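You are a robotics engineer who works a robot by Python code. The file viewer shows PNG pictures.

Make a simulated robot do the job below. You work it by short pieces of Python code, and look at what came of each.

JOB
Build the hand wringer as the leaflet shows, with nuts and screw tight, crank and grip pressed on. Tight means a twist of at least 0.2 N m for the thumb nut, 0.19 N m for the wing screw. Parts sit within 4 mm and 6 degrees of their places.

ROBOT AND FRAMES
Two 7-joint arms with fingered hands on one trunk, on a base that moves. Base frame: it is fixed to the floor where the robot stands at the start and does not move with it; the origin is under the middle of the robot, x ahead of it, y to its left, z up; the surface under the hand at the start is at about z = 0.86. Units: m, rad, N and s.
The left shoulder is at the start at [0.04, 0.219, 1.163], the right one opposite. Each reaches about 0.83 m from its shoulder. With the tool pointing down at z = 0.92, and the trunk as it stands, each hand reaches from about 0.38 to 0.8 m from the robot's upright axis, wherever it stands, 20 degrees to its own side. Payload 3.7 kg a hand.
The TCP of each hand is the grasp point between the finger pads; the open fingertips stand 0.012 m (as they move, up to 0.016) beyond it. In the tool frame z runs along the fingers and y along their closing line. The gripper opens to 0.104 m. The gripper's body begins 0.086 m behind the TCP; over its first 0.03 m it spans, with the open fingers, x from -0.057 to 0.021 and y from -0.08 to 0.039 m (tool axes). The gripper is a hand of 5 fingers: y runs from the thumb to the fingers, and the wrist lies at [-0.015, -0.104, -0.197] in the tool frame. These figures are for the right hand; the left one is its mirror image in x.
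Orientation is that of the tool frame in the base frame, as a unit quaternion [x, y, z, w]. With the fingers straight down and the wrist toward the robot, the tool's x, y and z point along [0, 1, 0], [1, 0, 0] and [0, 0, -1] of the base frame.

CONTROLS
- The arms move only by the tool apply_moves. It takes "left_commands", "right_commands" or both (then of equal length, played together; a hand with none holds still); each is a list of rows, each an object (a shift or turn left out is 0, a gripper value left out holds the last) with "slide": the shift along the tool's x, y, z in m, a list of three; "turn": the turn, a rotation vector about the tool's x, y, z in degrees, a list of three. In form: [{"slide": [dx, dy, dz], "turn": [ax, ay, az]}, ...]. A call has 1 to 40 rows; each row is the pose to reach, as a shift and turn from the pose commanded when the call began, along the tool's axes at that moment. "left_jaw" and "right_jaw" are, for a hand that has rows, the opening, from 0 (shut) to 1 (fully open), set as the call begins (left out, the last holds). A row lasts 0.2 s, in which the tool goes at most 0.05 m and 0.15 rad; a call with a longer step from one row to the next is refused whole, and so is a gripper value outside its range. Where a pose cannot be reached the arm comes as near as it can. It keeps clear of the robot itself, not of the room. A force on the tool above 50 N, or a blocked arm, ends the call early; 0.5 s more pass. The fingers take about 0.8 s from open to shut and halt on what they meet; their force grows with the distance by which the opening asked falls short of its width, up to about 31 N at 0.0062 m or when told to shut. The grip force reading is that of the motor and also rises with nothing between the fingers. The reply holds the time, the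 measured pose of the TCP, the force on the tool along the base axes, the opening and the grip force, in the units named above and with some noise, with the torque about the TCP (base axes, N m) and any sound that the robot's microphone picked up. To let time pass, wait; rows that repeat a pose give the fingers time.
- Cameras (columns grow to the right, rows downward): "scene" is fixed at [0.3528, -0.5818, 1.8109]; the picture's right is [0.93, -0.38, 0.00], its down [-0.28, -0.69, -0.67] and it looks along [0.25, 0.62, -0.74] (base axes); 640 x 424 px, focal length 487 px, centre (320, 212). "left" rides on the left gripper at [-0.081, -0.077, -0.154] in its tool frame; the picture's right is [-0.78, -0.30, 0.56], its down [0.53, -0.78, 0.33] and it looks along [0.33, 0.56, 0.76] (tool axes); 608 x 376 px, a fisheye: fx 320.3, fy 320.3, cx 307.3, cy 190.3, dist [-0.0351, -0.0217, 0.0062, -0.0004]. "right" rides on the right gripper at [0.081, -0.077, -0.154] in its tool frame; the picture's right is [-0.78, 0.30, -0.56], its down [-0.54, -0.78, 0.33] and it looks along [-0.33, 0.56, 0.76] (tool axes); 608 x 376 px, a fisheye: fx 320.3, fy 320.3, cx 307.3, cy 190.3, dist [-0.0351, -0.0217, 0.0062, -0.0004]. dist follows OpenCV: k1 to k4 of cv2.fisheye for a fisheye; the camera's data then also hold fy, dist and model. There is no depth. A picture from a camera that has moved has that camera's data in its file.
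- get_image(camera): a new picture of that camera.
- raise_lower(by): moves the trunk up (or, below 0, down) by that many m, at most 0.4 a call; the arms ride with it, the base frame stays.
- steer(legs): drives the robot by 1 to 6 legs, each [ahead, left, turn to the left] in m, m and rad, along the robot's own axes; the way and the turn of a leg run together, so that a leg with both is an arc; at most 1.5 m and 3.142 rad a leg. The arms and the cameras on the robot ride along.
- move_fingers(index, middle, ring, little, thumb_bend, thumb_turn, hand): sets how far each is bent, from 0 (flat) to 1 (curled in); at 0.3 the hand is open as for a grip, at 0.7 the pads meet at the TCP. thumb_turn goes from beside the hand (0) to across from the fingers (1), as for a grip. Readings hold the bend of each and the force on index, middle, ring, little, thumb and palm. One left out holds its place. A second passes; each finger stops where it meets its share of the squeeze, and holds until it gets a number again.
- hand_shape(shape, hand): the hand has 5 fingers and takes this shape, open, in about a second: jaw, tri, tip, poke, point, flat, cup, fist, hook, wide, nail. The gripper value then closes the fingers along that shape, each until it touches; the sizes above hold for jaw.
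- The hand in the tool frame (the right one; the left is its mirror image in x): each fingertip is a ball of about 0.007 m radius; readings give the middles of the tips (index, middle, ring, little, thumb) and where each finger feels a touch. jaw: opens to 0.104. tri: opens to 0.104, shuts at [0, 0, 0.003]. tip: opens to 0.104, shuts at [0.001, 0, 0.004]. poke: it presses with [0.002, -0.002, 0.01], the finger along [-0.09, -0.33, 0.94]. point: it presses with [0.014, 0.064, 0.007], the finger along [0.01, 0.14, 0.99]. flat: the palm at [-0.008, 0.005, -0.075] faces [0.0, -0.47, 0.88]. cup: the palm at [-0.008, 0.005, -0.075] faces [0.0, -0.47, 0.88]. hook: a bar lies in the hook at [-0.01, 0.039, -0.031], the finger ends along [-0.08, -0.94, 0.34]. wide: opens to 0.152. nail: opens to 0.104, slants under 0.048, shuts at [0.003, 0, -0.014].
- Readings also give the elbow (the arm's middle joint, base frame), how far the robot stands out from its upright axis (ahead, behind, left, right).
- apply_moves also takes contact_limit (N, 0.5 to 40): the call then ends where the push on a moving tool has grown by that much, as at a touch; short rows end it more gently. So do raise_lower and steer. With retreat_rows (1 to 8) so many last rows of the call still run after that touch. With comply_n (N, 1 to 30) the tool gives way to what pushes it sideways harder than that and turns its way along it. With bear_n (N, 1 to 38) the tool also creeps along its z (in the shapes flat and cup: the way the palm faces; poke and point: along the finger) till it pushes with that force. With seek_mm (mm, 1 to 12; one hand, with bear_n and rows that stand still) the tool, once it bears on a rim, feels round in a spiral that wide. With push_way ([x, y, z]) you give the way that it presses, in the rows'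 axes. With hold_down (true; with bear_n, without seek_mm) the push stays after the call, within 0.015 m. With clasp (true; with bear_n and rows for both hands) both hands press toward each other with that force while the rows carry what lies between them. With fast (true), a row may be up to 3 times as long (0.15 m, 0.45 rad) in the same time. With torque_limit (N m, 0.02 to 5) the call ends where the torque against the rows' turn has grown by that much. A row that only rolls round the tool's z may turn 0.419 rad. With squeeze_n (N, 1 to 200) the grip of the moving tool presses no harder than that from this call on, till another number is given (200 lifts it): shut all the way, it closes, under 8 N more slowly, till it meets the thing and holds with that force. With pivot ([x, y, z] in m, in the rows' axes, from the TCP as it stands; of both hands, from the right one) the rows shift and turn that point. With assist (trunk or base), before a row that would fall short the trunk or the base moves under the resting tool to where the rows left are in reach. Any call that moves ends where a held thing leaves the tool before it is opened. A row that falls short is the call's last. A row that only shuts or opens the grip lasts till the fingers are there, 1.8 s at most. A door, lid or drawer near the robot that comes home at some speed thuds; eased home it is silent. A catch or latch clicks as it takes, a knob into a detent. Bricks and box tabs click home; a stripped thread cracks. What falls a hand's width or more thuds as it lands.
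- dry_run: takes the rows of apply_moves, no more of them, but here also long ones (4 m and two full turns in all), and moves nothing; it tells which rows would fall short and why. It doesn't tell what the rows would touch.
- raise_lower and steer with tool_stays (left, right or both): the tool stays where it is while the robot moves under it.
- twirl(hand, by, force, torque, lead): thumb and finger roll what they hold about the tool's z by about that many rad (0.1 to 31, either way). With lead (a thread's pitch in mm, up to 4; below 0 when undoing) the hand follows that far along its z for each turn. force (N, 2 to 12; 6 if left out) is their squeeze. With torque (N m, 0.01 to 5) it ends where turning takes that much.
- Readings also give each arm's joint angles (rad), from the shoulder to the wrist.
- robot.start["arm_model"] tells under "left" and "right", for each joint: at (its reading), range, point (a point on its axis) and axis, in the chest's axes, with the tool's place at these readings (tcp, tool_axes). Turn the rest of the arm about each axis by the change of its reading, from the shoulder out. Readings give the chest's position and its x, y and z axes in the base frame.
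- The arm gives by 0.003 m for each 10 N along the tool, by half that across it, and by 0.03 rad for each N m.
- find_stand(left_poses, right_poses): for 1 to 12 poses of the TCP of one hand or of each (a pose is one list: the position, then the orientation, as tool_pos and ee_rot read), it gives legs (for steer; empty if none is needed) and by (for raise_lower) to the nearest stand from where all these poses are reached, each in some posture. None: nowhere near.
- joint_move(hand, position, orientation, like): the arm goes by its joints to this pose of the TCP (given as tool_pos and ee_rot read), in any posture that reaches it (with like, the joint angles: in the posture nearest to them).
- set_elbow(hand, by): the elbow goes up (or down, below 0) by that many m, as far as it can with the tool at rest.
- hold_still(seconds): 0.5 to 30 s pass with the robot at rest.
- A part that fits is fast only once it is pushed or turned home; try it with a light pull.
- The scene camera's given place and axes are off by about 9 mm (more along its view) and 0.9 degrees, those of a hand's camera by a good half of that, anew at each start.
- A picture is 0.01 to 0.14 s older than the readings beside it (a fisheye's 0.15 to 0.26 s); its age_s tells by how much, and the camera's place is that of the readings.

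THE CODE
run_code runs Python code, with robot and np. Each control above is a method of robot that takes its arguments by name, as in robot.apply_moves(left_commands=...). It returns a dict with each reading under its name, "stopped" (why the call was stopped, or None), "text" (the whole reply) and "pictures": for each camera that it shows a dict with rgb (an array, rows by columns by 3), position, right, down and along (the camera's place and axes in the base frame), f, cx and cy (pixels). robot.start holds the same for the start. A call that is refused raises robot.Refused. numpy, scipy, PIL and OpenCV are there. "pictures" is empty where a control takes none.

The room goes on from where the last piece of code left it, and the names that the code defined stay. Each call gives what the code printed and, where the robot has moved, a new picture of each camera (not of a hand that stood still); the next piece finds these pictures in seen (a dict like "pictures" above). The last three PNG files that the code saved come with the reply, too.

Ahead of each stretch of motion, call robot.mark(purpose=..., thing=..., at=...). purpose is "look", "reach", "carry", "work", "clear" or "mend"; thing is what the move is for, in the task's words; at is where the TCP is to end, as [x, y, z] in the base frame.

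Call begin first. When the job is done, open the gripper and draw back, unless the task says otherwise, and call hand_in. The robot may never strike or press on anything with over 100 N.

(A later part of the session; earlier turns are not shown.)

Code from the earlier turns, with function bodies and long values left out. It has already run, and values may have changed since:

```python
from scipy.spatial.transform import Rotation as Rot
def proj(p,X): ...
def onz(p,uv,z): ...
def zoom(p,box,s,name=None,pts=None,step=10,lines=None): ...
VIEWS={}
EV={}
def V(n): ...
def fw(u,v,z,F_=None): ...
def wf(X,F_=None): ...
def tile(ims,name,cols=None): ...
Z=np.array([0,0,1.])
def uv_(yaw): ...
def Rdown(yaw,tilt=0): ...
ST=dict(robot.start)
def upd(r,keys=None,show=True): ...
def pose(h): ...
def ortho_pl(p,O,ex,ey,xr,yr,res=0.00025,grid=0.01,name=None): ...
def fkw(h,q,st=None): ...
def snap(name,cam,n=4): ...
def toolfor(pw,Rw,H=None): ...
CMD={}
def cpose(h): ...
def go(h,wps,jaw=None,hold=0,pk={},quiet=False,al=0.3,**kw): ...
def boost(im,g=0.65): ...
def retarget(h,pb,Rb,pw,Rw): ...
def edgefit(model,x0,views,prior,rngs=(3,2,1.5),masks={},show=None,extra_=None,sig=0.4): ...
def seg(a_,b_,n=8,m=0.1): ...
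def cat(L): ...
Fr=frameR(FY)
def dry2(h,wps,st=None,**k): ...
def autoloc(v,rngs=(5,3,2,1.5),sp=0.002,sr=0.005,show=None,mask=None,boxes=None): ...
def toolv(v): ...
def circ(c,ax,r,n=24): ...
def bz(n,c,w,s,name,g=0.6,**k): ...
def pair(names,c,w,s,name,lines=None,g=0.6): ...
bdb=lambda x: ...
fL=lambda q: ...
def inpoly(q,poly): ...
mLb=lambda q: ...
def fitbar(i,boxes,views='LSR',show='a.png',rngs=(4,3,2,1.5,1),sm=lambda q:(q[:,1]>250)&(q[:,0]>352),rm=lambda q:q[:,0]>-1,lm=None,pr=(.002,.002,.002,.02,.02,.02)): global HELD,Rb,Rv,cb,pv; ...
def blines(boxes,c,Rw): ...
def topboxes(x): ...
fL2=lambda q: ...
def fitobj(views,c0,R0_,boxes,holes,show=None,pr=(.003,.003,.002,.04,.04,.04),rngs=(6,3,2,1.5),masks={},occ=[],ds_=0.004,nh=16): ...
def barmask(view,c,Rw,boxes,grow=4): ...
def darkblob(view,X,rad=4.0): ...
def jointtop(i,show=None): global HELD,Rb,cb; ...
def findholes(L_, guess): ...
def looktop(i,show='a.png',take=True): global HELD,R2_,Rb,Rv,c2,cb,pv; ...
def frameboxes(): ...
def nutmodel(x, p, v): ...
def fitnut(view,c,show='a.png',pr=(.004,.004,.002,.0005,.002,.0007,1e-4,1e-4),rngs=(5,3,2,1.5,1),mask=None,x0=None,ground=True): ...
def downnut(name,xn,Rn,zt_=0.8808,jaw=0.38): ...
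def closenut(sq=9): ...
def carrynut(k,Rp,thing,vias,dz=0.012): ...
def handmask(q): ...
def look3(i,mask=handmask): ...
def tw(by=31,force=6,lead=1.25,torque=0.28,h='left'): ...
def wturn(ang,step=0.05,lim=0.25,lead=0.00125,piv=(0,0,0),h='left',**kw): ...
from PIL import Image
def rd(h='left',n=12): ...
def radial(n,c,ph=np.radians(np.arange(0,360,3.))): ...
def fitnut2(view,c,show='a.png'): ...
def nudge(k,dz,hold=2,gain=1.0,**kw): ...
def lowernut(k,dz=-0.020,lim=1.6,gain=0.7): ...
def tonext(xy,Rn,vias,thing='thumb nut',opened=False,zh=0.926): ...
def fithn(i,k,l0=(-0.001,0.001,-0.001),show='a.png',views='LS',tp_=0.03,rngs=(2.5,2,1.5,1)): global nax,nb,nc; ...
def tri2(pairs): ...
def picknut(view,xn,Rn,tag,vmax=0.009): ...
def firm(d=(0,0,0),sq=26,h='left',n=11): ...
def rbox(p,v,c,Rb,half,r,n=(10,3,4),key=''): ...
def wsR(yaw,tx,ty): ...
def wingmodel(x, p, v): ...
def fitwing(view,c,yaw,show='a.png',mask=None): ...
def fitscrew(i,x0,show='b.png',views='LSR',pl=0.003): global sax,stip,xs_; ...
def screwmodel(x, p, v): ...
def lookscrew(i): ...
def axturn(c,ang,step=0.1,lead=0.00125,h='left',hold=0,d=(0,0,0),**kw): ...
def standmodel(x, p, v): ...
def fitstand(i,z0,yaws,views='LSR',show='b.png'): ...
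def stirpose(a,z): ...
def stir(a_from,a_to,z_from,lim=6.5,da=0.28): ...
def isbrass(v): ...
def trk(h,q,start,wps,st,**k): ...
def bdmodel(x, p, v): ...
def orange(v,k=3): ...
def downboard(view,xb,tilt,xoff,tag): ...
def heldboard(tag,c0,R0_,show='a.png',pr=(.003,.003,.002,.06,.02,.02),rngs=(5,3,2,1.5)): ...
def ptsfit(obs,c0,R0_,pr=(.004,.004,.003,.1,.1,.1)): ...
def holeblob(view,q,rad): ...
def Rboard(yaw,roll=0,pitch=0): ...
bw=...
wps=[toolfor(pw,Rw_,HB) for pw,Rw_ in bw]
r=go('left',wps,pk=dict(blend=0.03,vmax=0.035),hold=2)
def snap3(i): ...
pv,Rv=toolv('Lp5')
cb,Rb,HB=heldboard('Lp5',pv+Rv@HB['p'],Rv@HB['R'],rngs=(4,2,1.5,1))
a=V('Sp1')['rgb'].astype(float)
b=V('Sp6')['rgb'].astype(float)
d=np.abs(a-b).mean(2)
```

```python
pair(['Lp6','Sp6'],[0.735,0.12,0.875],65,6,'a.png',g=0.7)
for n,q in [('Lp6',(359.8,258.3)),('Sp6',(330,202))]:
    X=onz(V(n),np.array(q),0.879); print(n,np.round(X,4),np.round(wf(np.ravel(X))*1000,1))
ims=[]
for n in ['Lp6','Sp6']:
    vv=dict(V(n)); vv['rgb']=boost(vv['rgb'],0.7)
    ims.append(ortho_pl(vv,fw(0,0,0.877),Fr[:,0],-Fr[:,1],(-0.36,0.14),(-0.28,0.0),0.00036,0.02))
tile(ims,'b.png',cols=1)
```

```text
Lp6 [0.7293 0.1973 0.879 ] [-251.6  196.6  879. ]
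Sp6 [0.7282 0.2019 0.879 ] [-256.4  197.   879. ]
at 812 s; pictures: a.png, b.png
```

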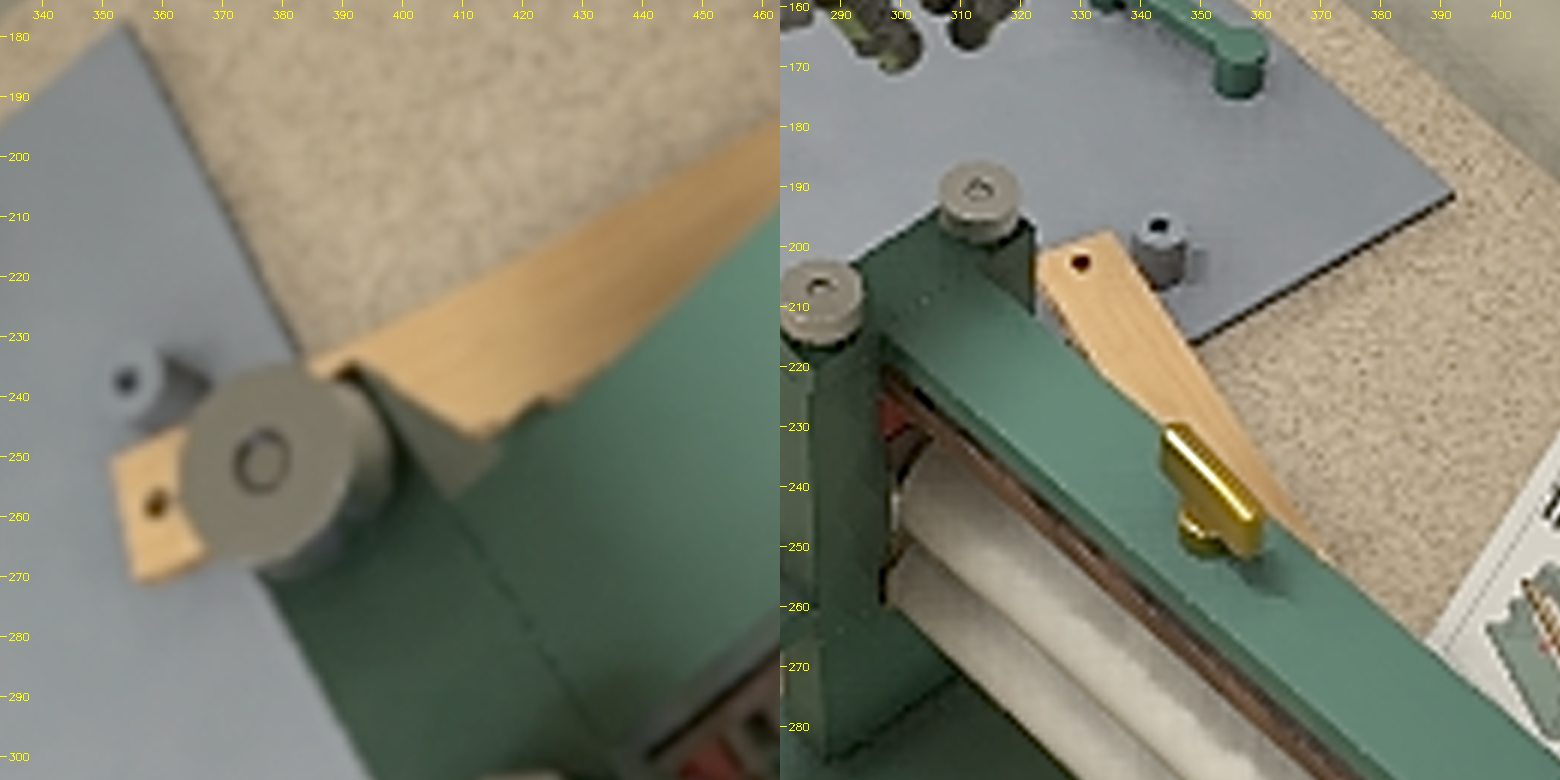

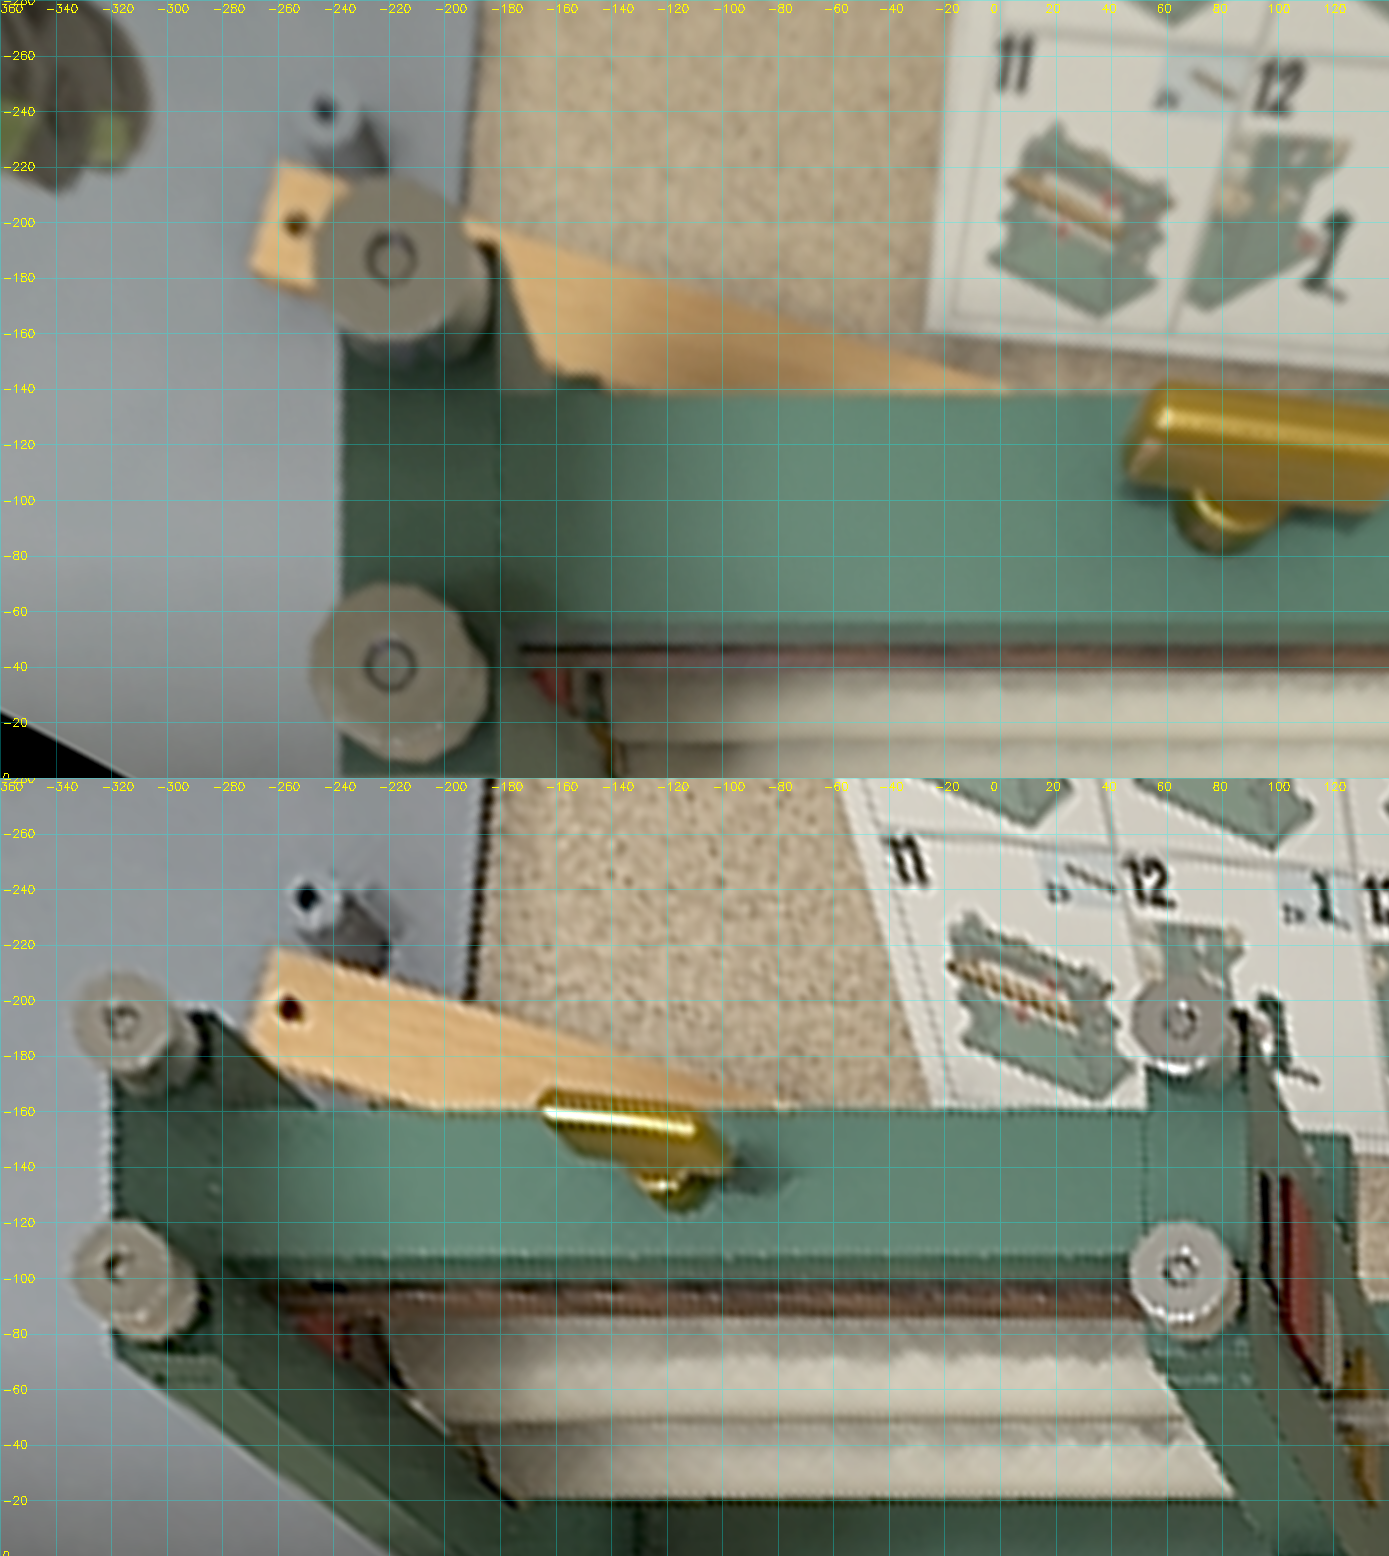

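```python
robot.mark(purpose='mend',thing='board',at=[0.731,0.152,0.878])
r=upd(robot.hand_shape(shape='tri',hand='left')); CMD.clear()
Rn=Rdown(3,-1)
wps=[(np.array([0.70,0.17,1.14]),Rdown(5,2)),(np.array([0.742,0.175,1.01]),Rn),(np.array([0.738,0.155,0.94]),Rn)]
d=dry2('left',wps+[(np.array([0.731,0.152,0.878]),Rn)],blend=0.03,vmax=0.035); print(d)
if 'every' in d:
    r=go('left',wps,pk=dict(blend=0.03,vmax=0.03),hold=2,jaw=0.52); print(ST['left_elbow'],ST['left_fingertips'])
    snap3('q1'); autoloc('Lq1',mask=handmask)
    Image.fromarray(boost(V('Lq1')['rgb'],0.8)).resize((1216,752),Image.BICUBIC).save('a.png')
    bz('Sq1',[0.67,0.08,1.06],60,7,'b.png',g=0.7)
```

```text
every row is in reach
  >> left_mean force: [-0.2, 0.07, -0.14] | right_mean force: [-0.05, 0.06, 0.05] | left joints allow a turn about the tool's z of: [1.571, -1.745]
left t 817.0 p [0.7378, 0.158, 0.9404] F [-0.3, 0.5, -0.6] M [0.01, 0.04, 0.0] w 0.0539 ff [0.1, 0.0, 0.0, 0.0, 0.0, 0.0] q [1.749, 0.709, -1.899, 1.489, 1.189, -0.97, 1.014]
  err mm [-0.2  3.   0.4] deg [-0.05 -0.11  0.08]
[0.4085, 0.3476, 1.1957] [[-0.0093, 0.0339, 0.0044], [0.0088, 0.0332, 0.004], [0.0248, -0.0073, -0.0554], [0.0375, -0.0082, -0.0614], [-0.0002, -0.0348, 0.0032]]
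Lq1 n 17 EV mm [-0.4  0.3 -0.5] deg [-0.97  0.   -0.01] med px 0.1
at 817 s; pictures: scene, left, a.png, b.png
```

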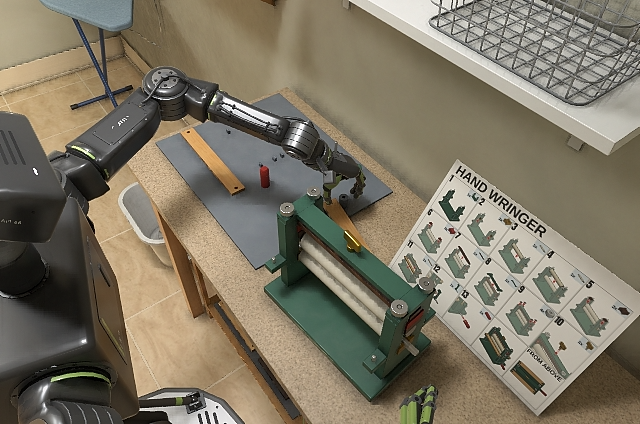

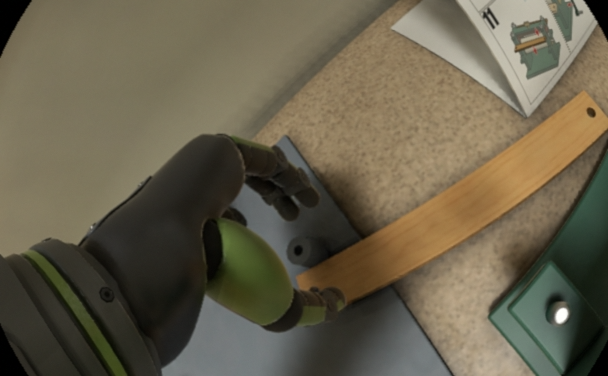

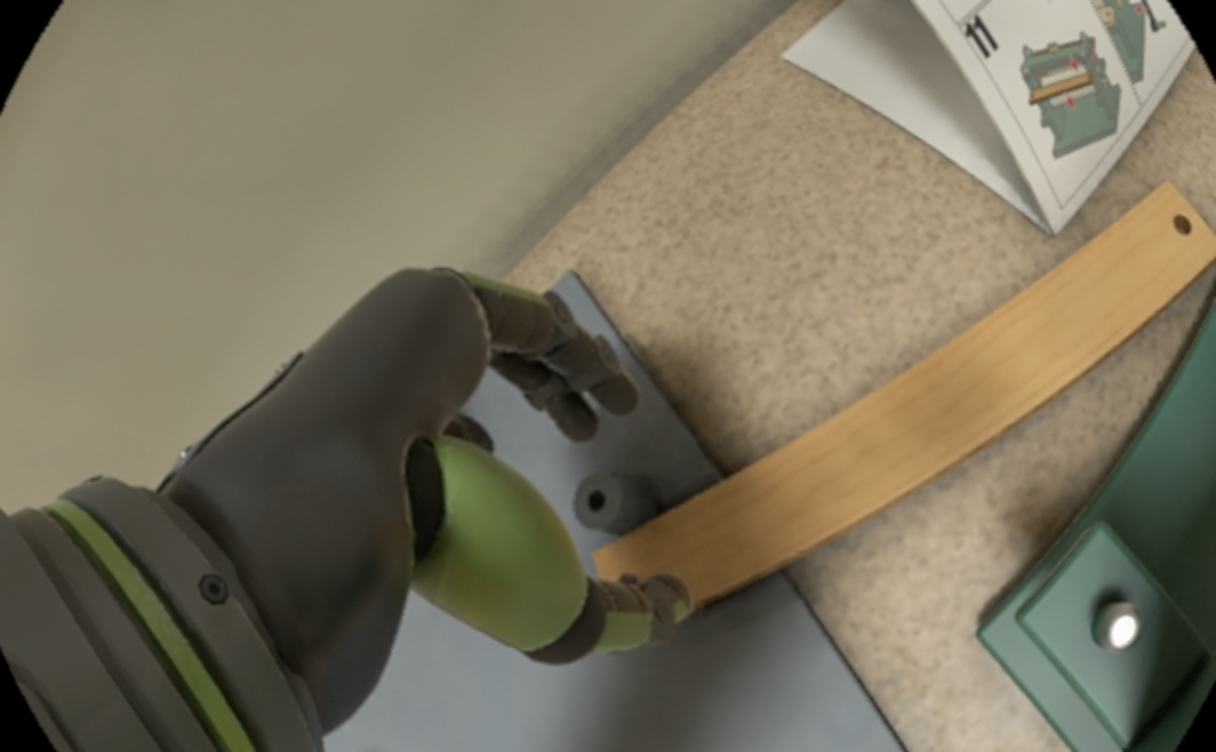

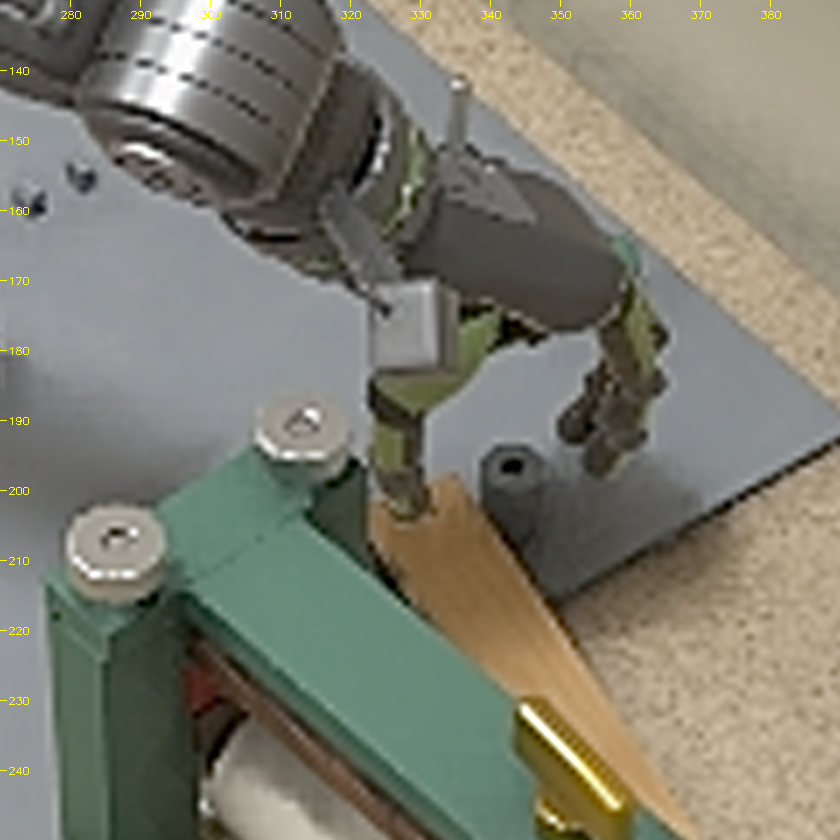

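```python
EV.pop('Lq1',None)
c0=np.array([0.733,0.059,0.8765]); R0_=Rboard(1.5,0,-1.5)
c,Rw=ptsfit([('Lq1',(0.1398,0,0),holeblob('Lq1',(591,112),6)),('Lq1',(0.1518,0.0199,0),np.array([585,90.5])),('Lq1',(-0.1518,0.0199,0),np.array([296.3,276.3]))],c0,R0_,pr=(.006,.006,.001,.01,.01,.05))
def heldboard(tag,c0,R0_,show='a.png',pr=(.003,.003,.002,.06,.02,.02),rngs=(5,3,2,1.5)):
    om=orange(tag); pf=lambda x:(c0+x[:3],R0_@Rot.from_rotvec(x[3:]).as_matrix()); vv=V(tag)
    def m(x,p,v):
        c,Rw=pf(x); u_,v_,w_=Rw.T; L=[]; hl,hw,rh=0.1518,0.0199,0.0047
        for s in(-1,1):
            L.append(seg(c-hl*u_+s*hw*v_,c+hl*u_+s*hw*v_,40,0.01)); L.append(seg(c+s*hl*u_-hw*v_,c+s*hl*u_+hw*v_,8,0.08))
            t=np.linspace(0,2*np.pi,16,endpoint=False)[:,None]; L.append((c+s*0.1398*u_+rh*(np.cos(t)*u_+np.sin(t)*v_),-np.sin(t)*u_+np.cos(t)*v_))
        return cat(L)
    x=edgefit(m,np.zeros(6),[tag],pr,rngs=rngs,show=show,masks={tag:lambda q:om(q)&handmask(q)})
    c,Rw=pf(x); pv,Rv=toolv(tag); Hh=dict(p=Rv.T@(c-pv),R=Rv.T@Rw)
    print('centre',np.round(c*1000,1),'yaw',round(np.degrees(np.arctan2(Rw[0,0],-Rw[1,0])),2),'pitch',round(np.degrees(np.arcsin(Rw[2,0])),2),'roll',round(np.degrees(np.arcsin(Rw[2,1])),2))
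    print('in tool',np.round(Hh['p']*1000,1),'yaw',np.round(np.degrees(np.arcsin(Hh['R'][1,0])),2),'pitch',np.round(np.degrees(np.arcsin(Hh['R'][2,0])),2),'roll',np.round(np.degrees(np.arcsin(Hh['R'][2,1])),2)); return c,Rw,Hh
cb,Rb,Hh=heldboard('Lq1',c,Rw,rngs=(3,2,1.5,1),pr=(.003,.003,.001,.01,.02,.02))
for q in [(361,238),(395,286),(445,367),(287,136)]: print(np.round(onz(V('Lq1'),np.array(q,float),0.868),3))
print('holder',np.round(onz(V('Lq1'),np.array((298.5,250.5)),0.897),3),'leaflet corner',np.round(onz(V('Lq1'),np.array((528,116.)),0.862),3))
```

```text
res [ 0.8  0.7 -0.8 -0.7  0.  -0.1]
n {'Lq1': 85} med res px 0.07
centre [736.9  60.2 876.7] yaw 2.98 pitch -2.18 roll -0.05
in tool [-97.2  -5.   65.7] yaw -0.1 pitch 2.23 roll -0.75
[0.759 0.151 0.868]
[0.71  0.139 0.868]
[0.635 0.123 0.868]
[0.904 0.188 0.868]
holder [0.762 0.195 0.897] leaflet corner [ 0.778 -0.027  0.862]
at 817 s; pictures: a.png
```

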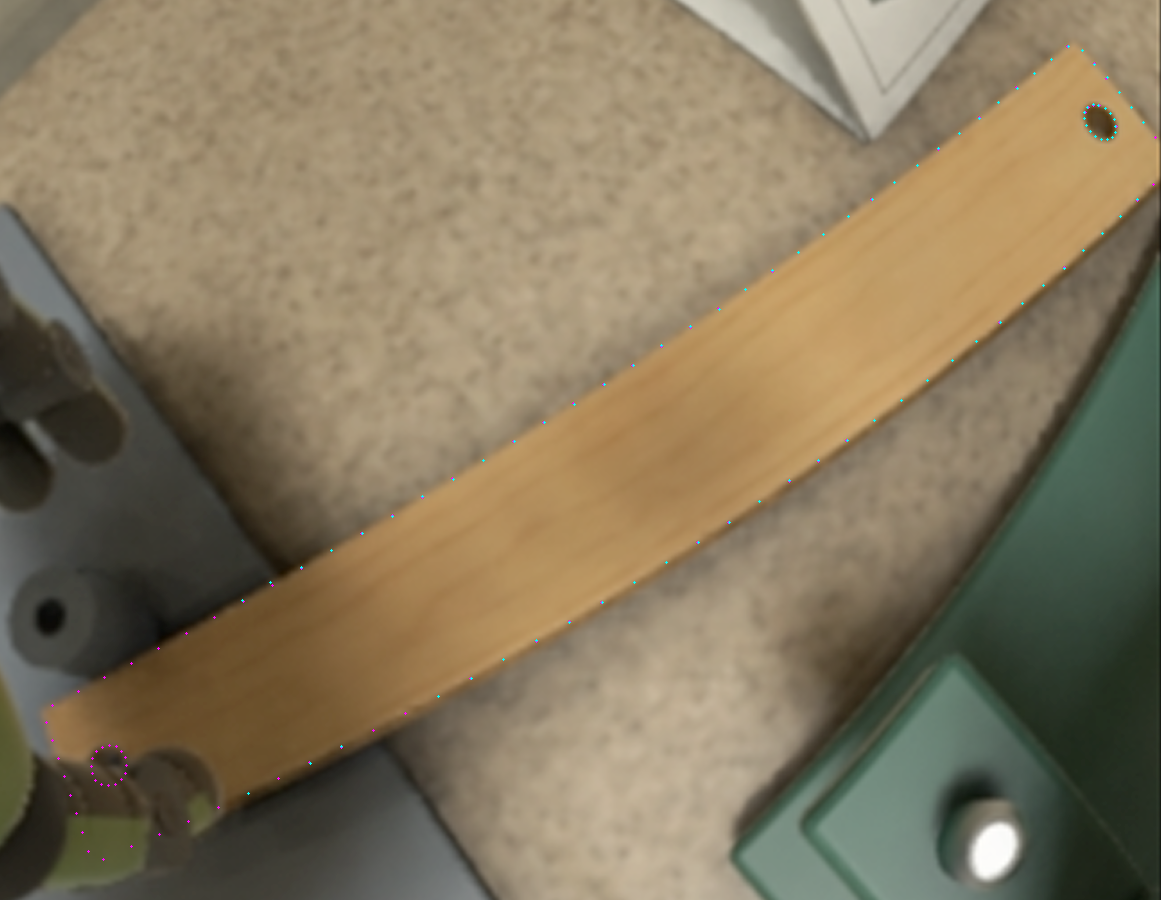

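```python
ims=[]
for n in ['Sq1','Sp6']:
    p,R=VIEWS[n]['tool']['left']; w=p+R@np.array([0.015,-0.104,-0.197]); vv=dict(V(n)); vv['rgb']=boost(vv['rgb'],0.7); d=w-vv['position']; d/=np.linalg.norm(d)
    L_=circ(w,d,0.04)+circ(w,d,0.06); q=proj(vv,w[None])[0]
    ims.append(zoom(vv,(int(q[0]-60),int(q[1]-50),int(q[0]+60),int(q[1]+70)),6,lines=L_))
n='Rp6'; p,R=VIEWS[n]['tool']['left']; w=p+R@np.array([0.015,-0.104,-0.197]); vv=dict(V(n)); d=w-vv['position']; d/=np.linalg.norm(d); q=proj(vv,w[None])[0]
tile(ims,'a.png'); zoom(vv,(int(q[0]-70),int(q[1]-50),int(q[0]+50),int(q[1]+70)),6,'b.png',lines=circ(w,d,0.04)+circ(w,d,0.06))
print(np.round(fkw('left',np.array(ST['left_joint angles']))[2],3))
```

```text
[[0.157 0.084 1.156]
 [0.157 0.153 1.156]
 [0.228 0.215 1.169]
 [0.406 0.345 1.196]
 [0.488 0.298 1.18 ]
 [0.632 0.166 1.141]
 [0.665 0.168 1.097]]
at 817 s; pictures: a.png, b.png
```

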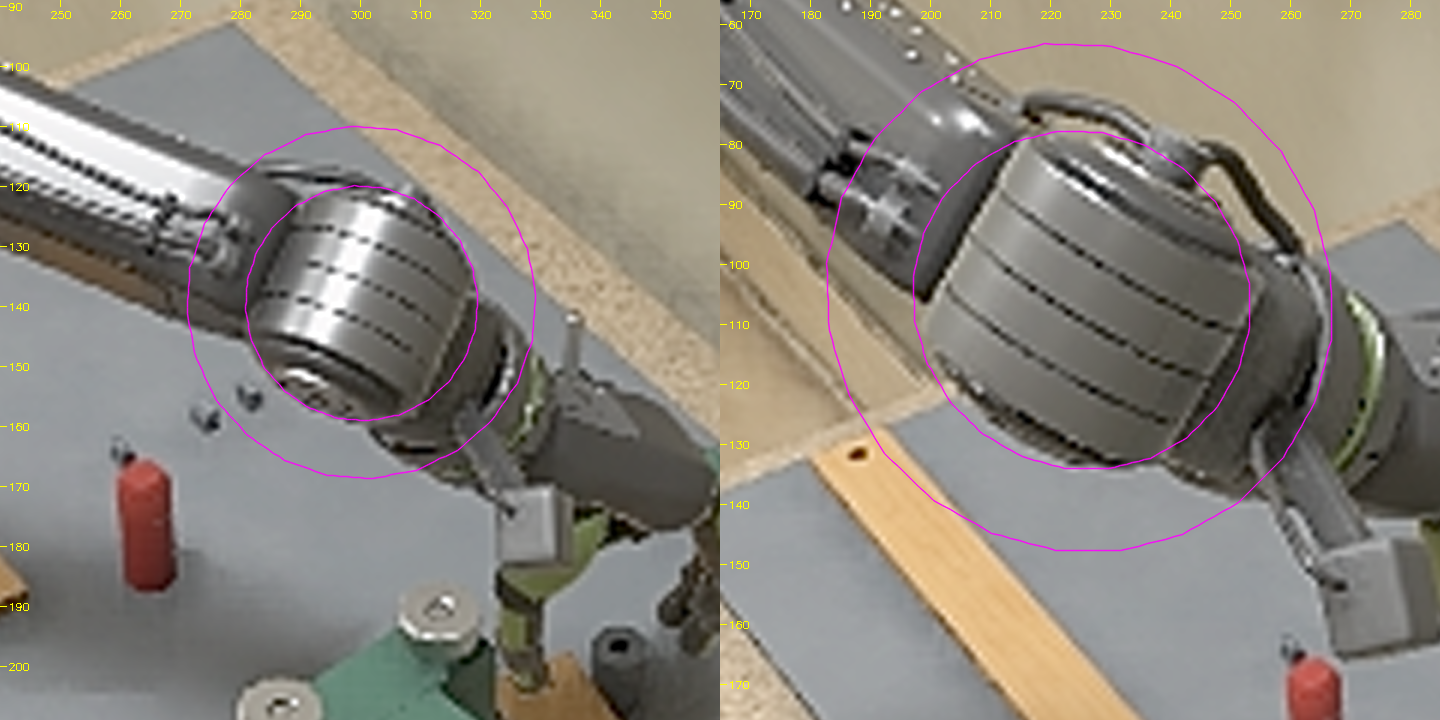

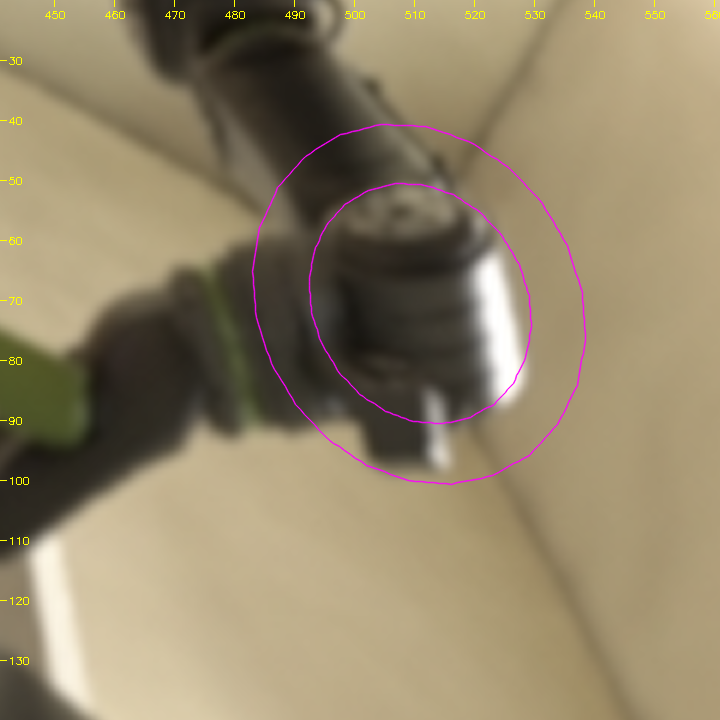

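```python
pv,Rv=toolv('Lq1'); pm=0.5*(pv+pose('left')[0])
Rn=Rdown(3.0,0); g_=cb-0.047*Rb[:,0]+0.0008*Rn[:,1]; g_[2]=0.8772
w=retarget('left',pm,Rv,g_,Rn); print(g_)
r=go('left',[(w[0]+[0.002,0.006,0.045],w[1]),(w[0]+[0,0,0.022],w[1]),w],pk=dict(vmax=0.008,blend=0.006),jaw=0.52,al=0,hold=2,contact_limit=2.5); print(ST['left_fingertips'])
snap3('q2'); cb,Rb,Hh=heldboard('Lq2',cb,Rb,rngs=(5,3,2,1.5,1),pr=(.003,.003,.001,.01,.01,.01))
bz('Sq2',[0.67,0.06,1.03],60,7,'b.png',g=0.7)
```

```text
[0.7352 0.1071 0.8772]
  >> left_mean force: [0.12, -0.11, 0.46] | right_mean force: [0.2, -0.08, -0.09] | left joints allow a turn about the tool's z of: [1.571, -1.571]
left t 821.4 p [0.7358, 0.1064, 0.8745] F [0.1, 0.0, 0.3] M [0.01, 0.03, -0.03] w 0.0539 ff [0.1, 0.0, 0.1, 0.1, 0.0, 0.0] q [1.627, 0.583, -1.925, 1.464, 1.026, -0.925, 1.213]
  err mm [ 0.3  1.2 -1.5] deg [-0.28  0.23  0.08]
[[-0.0093, 0.0339, 0.0044], [0.0088, 0.0332, 0.004], [0.0248, -0.0073, -0.0554], [0.0375, -0.0082, -0.0614], [-0.0002, -0.0348, 0.0032]]
n {'Lq2': 83} med res px 0.08
centre [736.6  59.7 875. ] yaw 2.96 pitch -2.16 roll -0.49
in tool [-46.5  -0.8   0.1] yaw -0.07 pitch 2.29 roll -0.03
at 821 s; pictures: scene, left, a.png, b.png
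```

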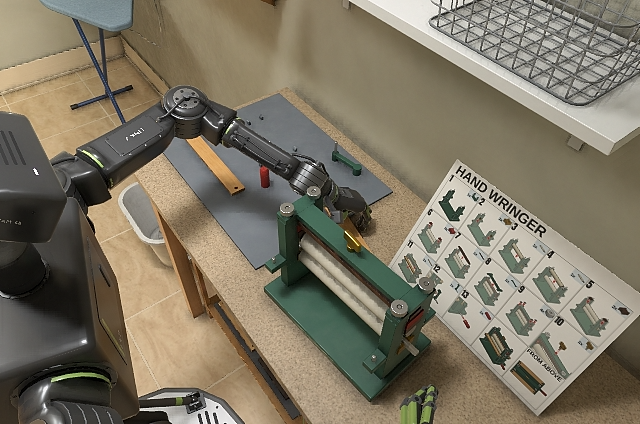

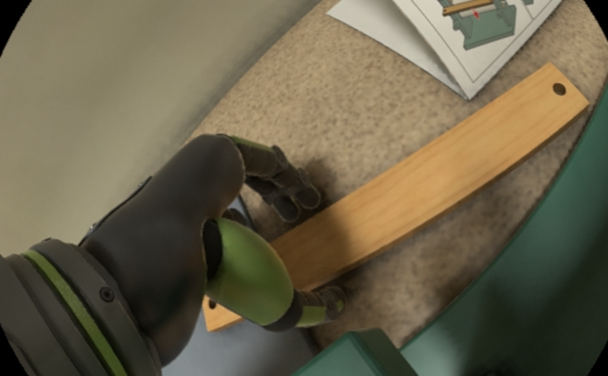

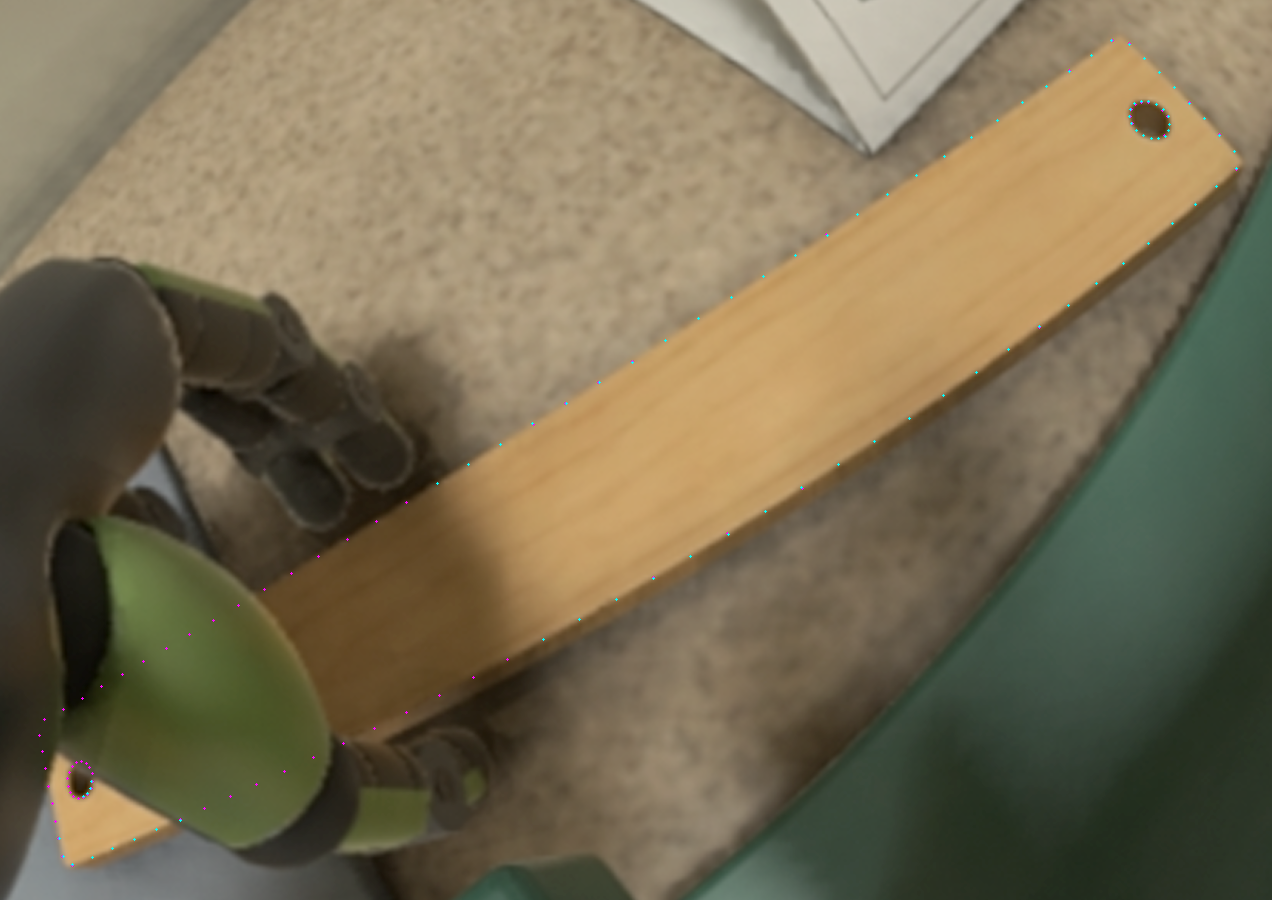

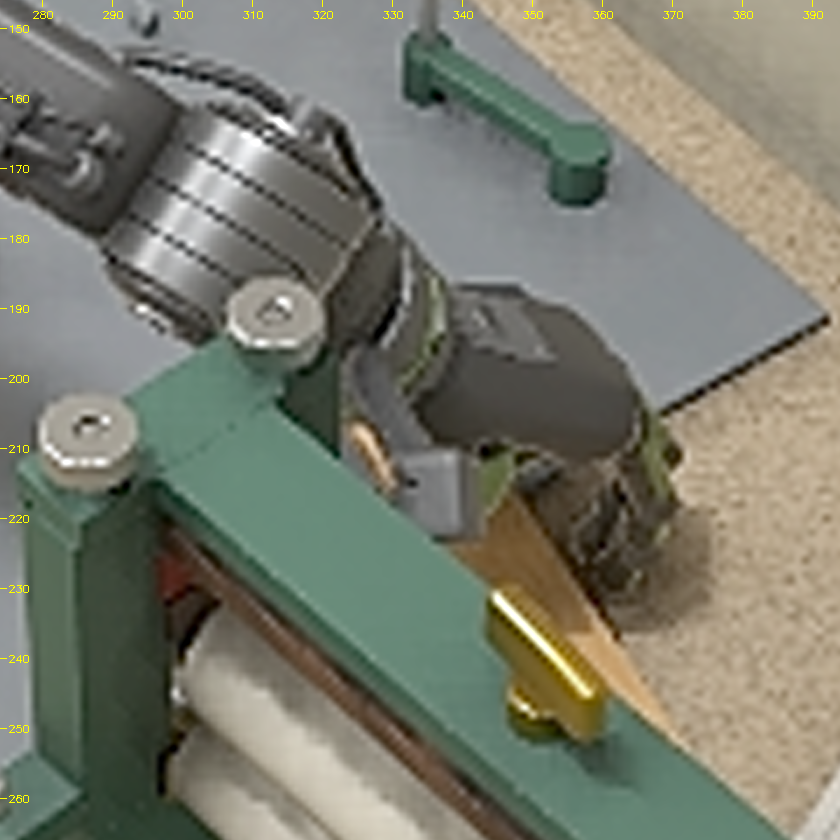

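```python
import inspect
print(pose('left'), CMD.keys())
print(cb, Rb, Hh)
```

```text
(array([0.7358, 0.1064, 0.8745]), array([[-0.0523,  0.9986, -0.007 ],
       [ 0.9986,  0.0523, -0.0044],
       [-0.0041, -0.0072, -1.    ]])) dict_keys(['left'])
[0.7366 0.0597 0.875 ] [[ 0.0516  0.9986  0.0106]
 [-0.998   0.0519 -0.0372]
 [-0.0377 -0.0086  0.9993]] {'p': array([-0.0465, -0.0008,  0.0001]), 'R': array([[-0.9992, -0.0012, -0.0399],
       [-0.0012,  1.    , -0.0007],
       [ 0.0399, -0.0006, -0.9992]])}
at 821 s; pictures: none, as the robot has not moved
```

```python
from PIL import Image
for c in ['scene','left','right']:
    r=robot.get_image(camera=c)
    im=r['pictures'][c]['rgb']
    Image.fromarray(im).resize((im.shape[1]*2,im.shape[0]*2),Image.LANCZOS).save(c+'_now.png')
print(r['text'][:1500])
```

```text
taken
at 821 s; pictures: scene_now.png, left_now.png, right_now.png
```

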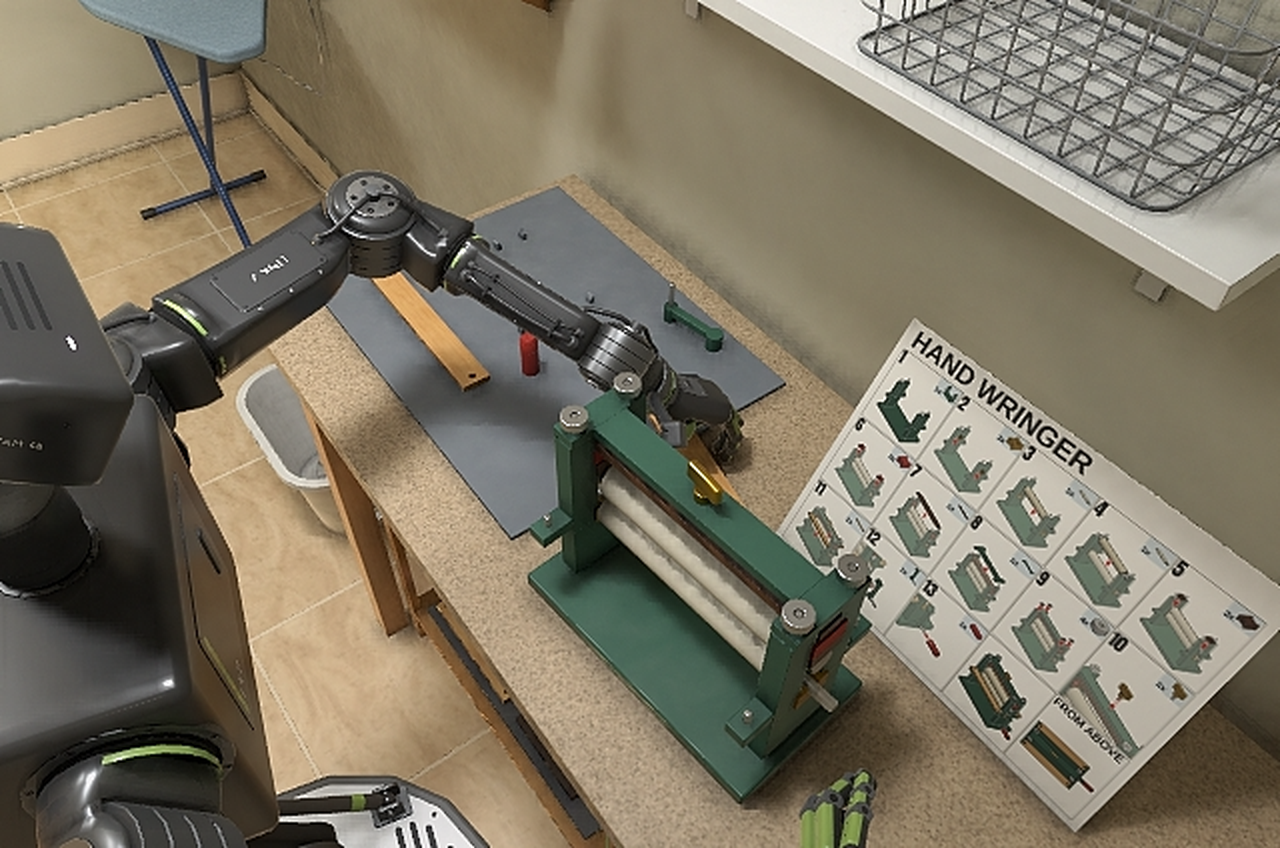

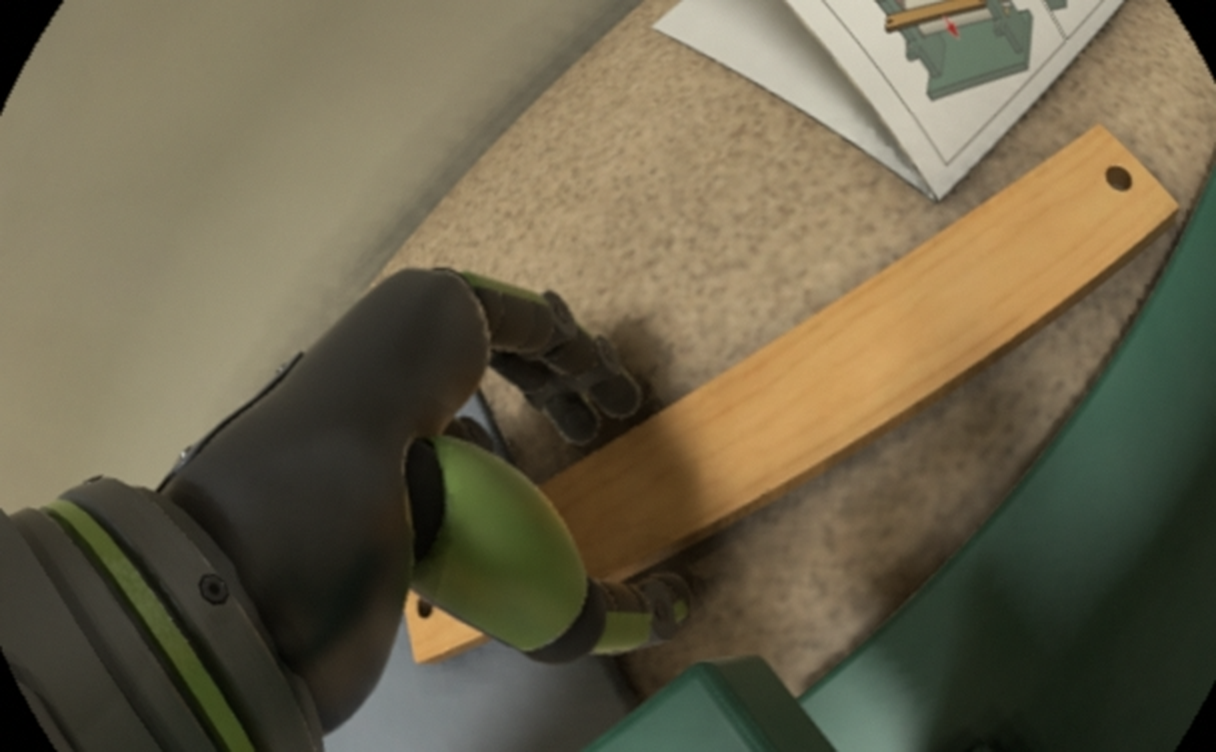

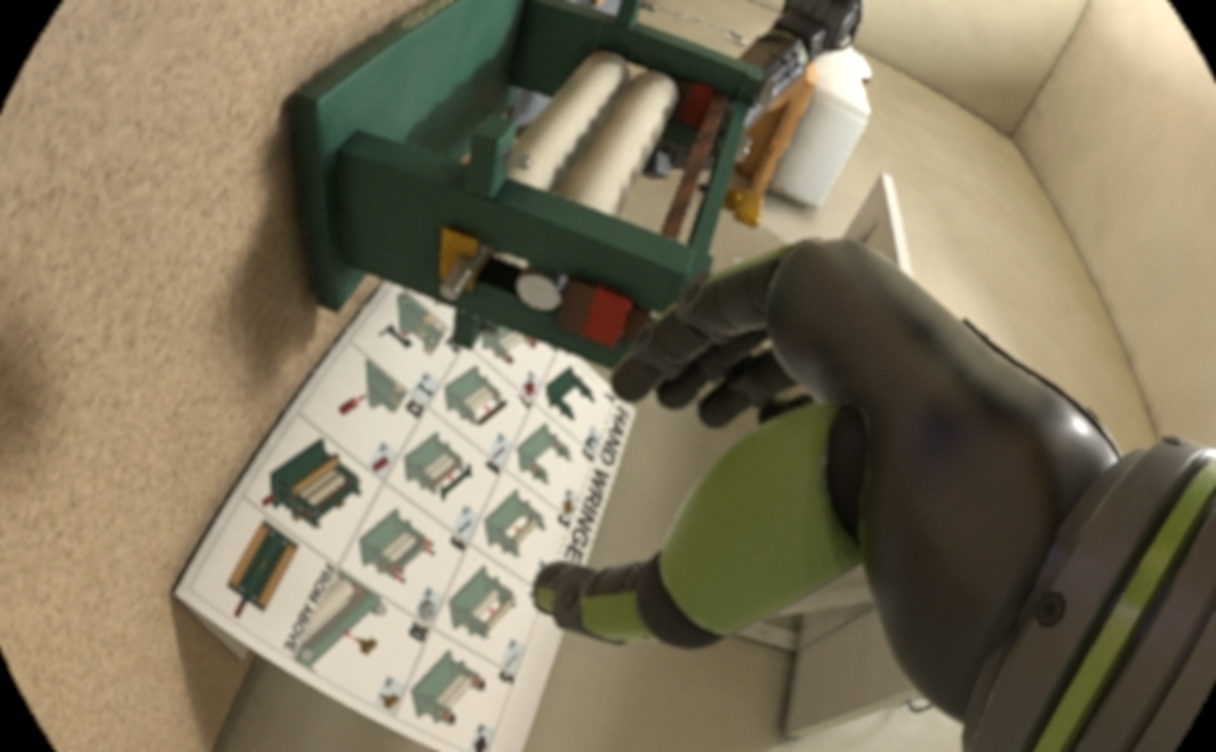

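```python
robot.mark(purpose='mend',thing='board',at=[float(a) for a in cpose('left')[0]])
r=firm(d=(0,-0.0005,0),sq=22,h='left',n=11)
print(ST['left_fingertips'],ST['left_touch'])
snap('Lq3','left'); EV.pop('Lq3',None)
cb,Rb,Hh=heldboard('Lq3',cb,Rb)
```

```text
>> left_mean force: [-0.06, 0.03, -0.07] | left_touch: [[-0.0079, 0.0189, 0.0042], [0.0095, 0.0184, 0.0042], -, -, [0.0003, -0.021, 0.0032]] | right_mean force: [0.18, 0.11, 0.0] | left joints allow a turn about the tool's z of: [1.745, -1.745]
left t 824.8 p [0.7339, 0.105, 0.8746] F [0.3, 0.2, 0.4] M [-0.01, 0.0, 0.05] w 0.0317 ff [10.6, 10.3, 0.0, 0.0, 20.8, 0.1] q [1.627, 0.585, -1.925, 1.47, 1.023, -0.929, 1.218]
  err mm [-1.1 -0.2 -1.4] deg [-0.36  0.31  0.24]
F tool [ 0.  -0.1  0.1] [[-0.0079, 0.0189, 0.0042], [0.0095, 0.0184, 0.0042], None, None, [0.0003, -0.021, 0.0032]]
[[-0.0094, 0.0231, 0.0042], [0.0084, 0.0232, 0.0039], [0.0249, -0.0037, -0.0651], [0.0374, -0.0062, -0.0701], [0.0, -0.0261, 0.0028]] [[-0.0079, 0.0189, 0.0042], [0.0095, 0.0184, 0.0042], None, None, [0.0003, -0.021, 0.0032]]
n {'Lq3': 83} med res px 0.09
centre [735.9  60.6 876.3] yaw 3.04 pitch -2.06 roll -0.74
in tool [-46.2   0.2   0.4] yaw -0.01 pitch 2.2 roll 0.28
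at 825 s; pictures: scene, left, a.png
```

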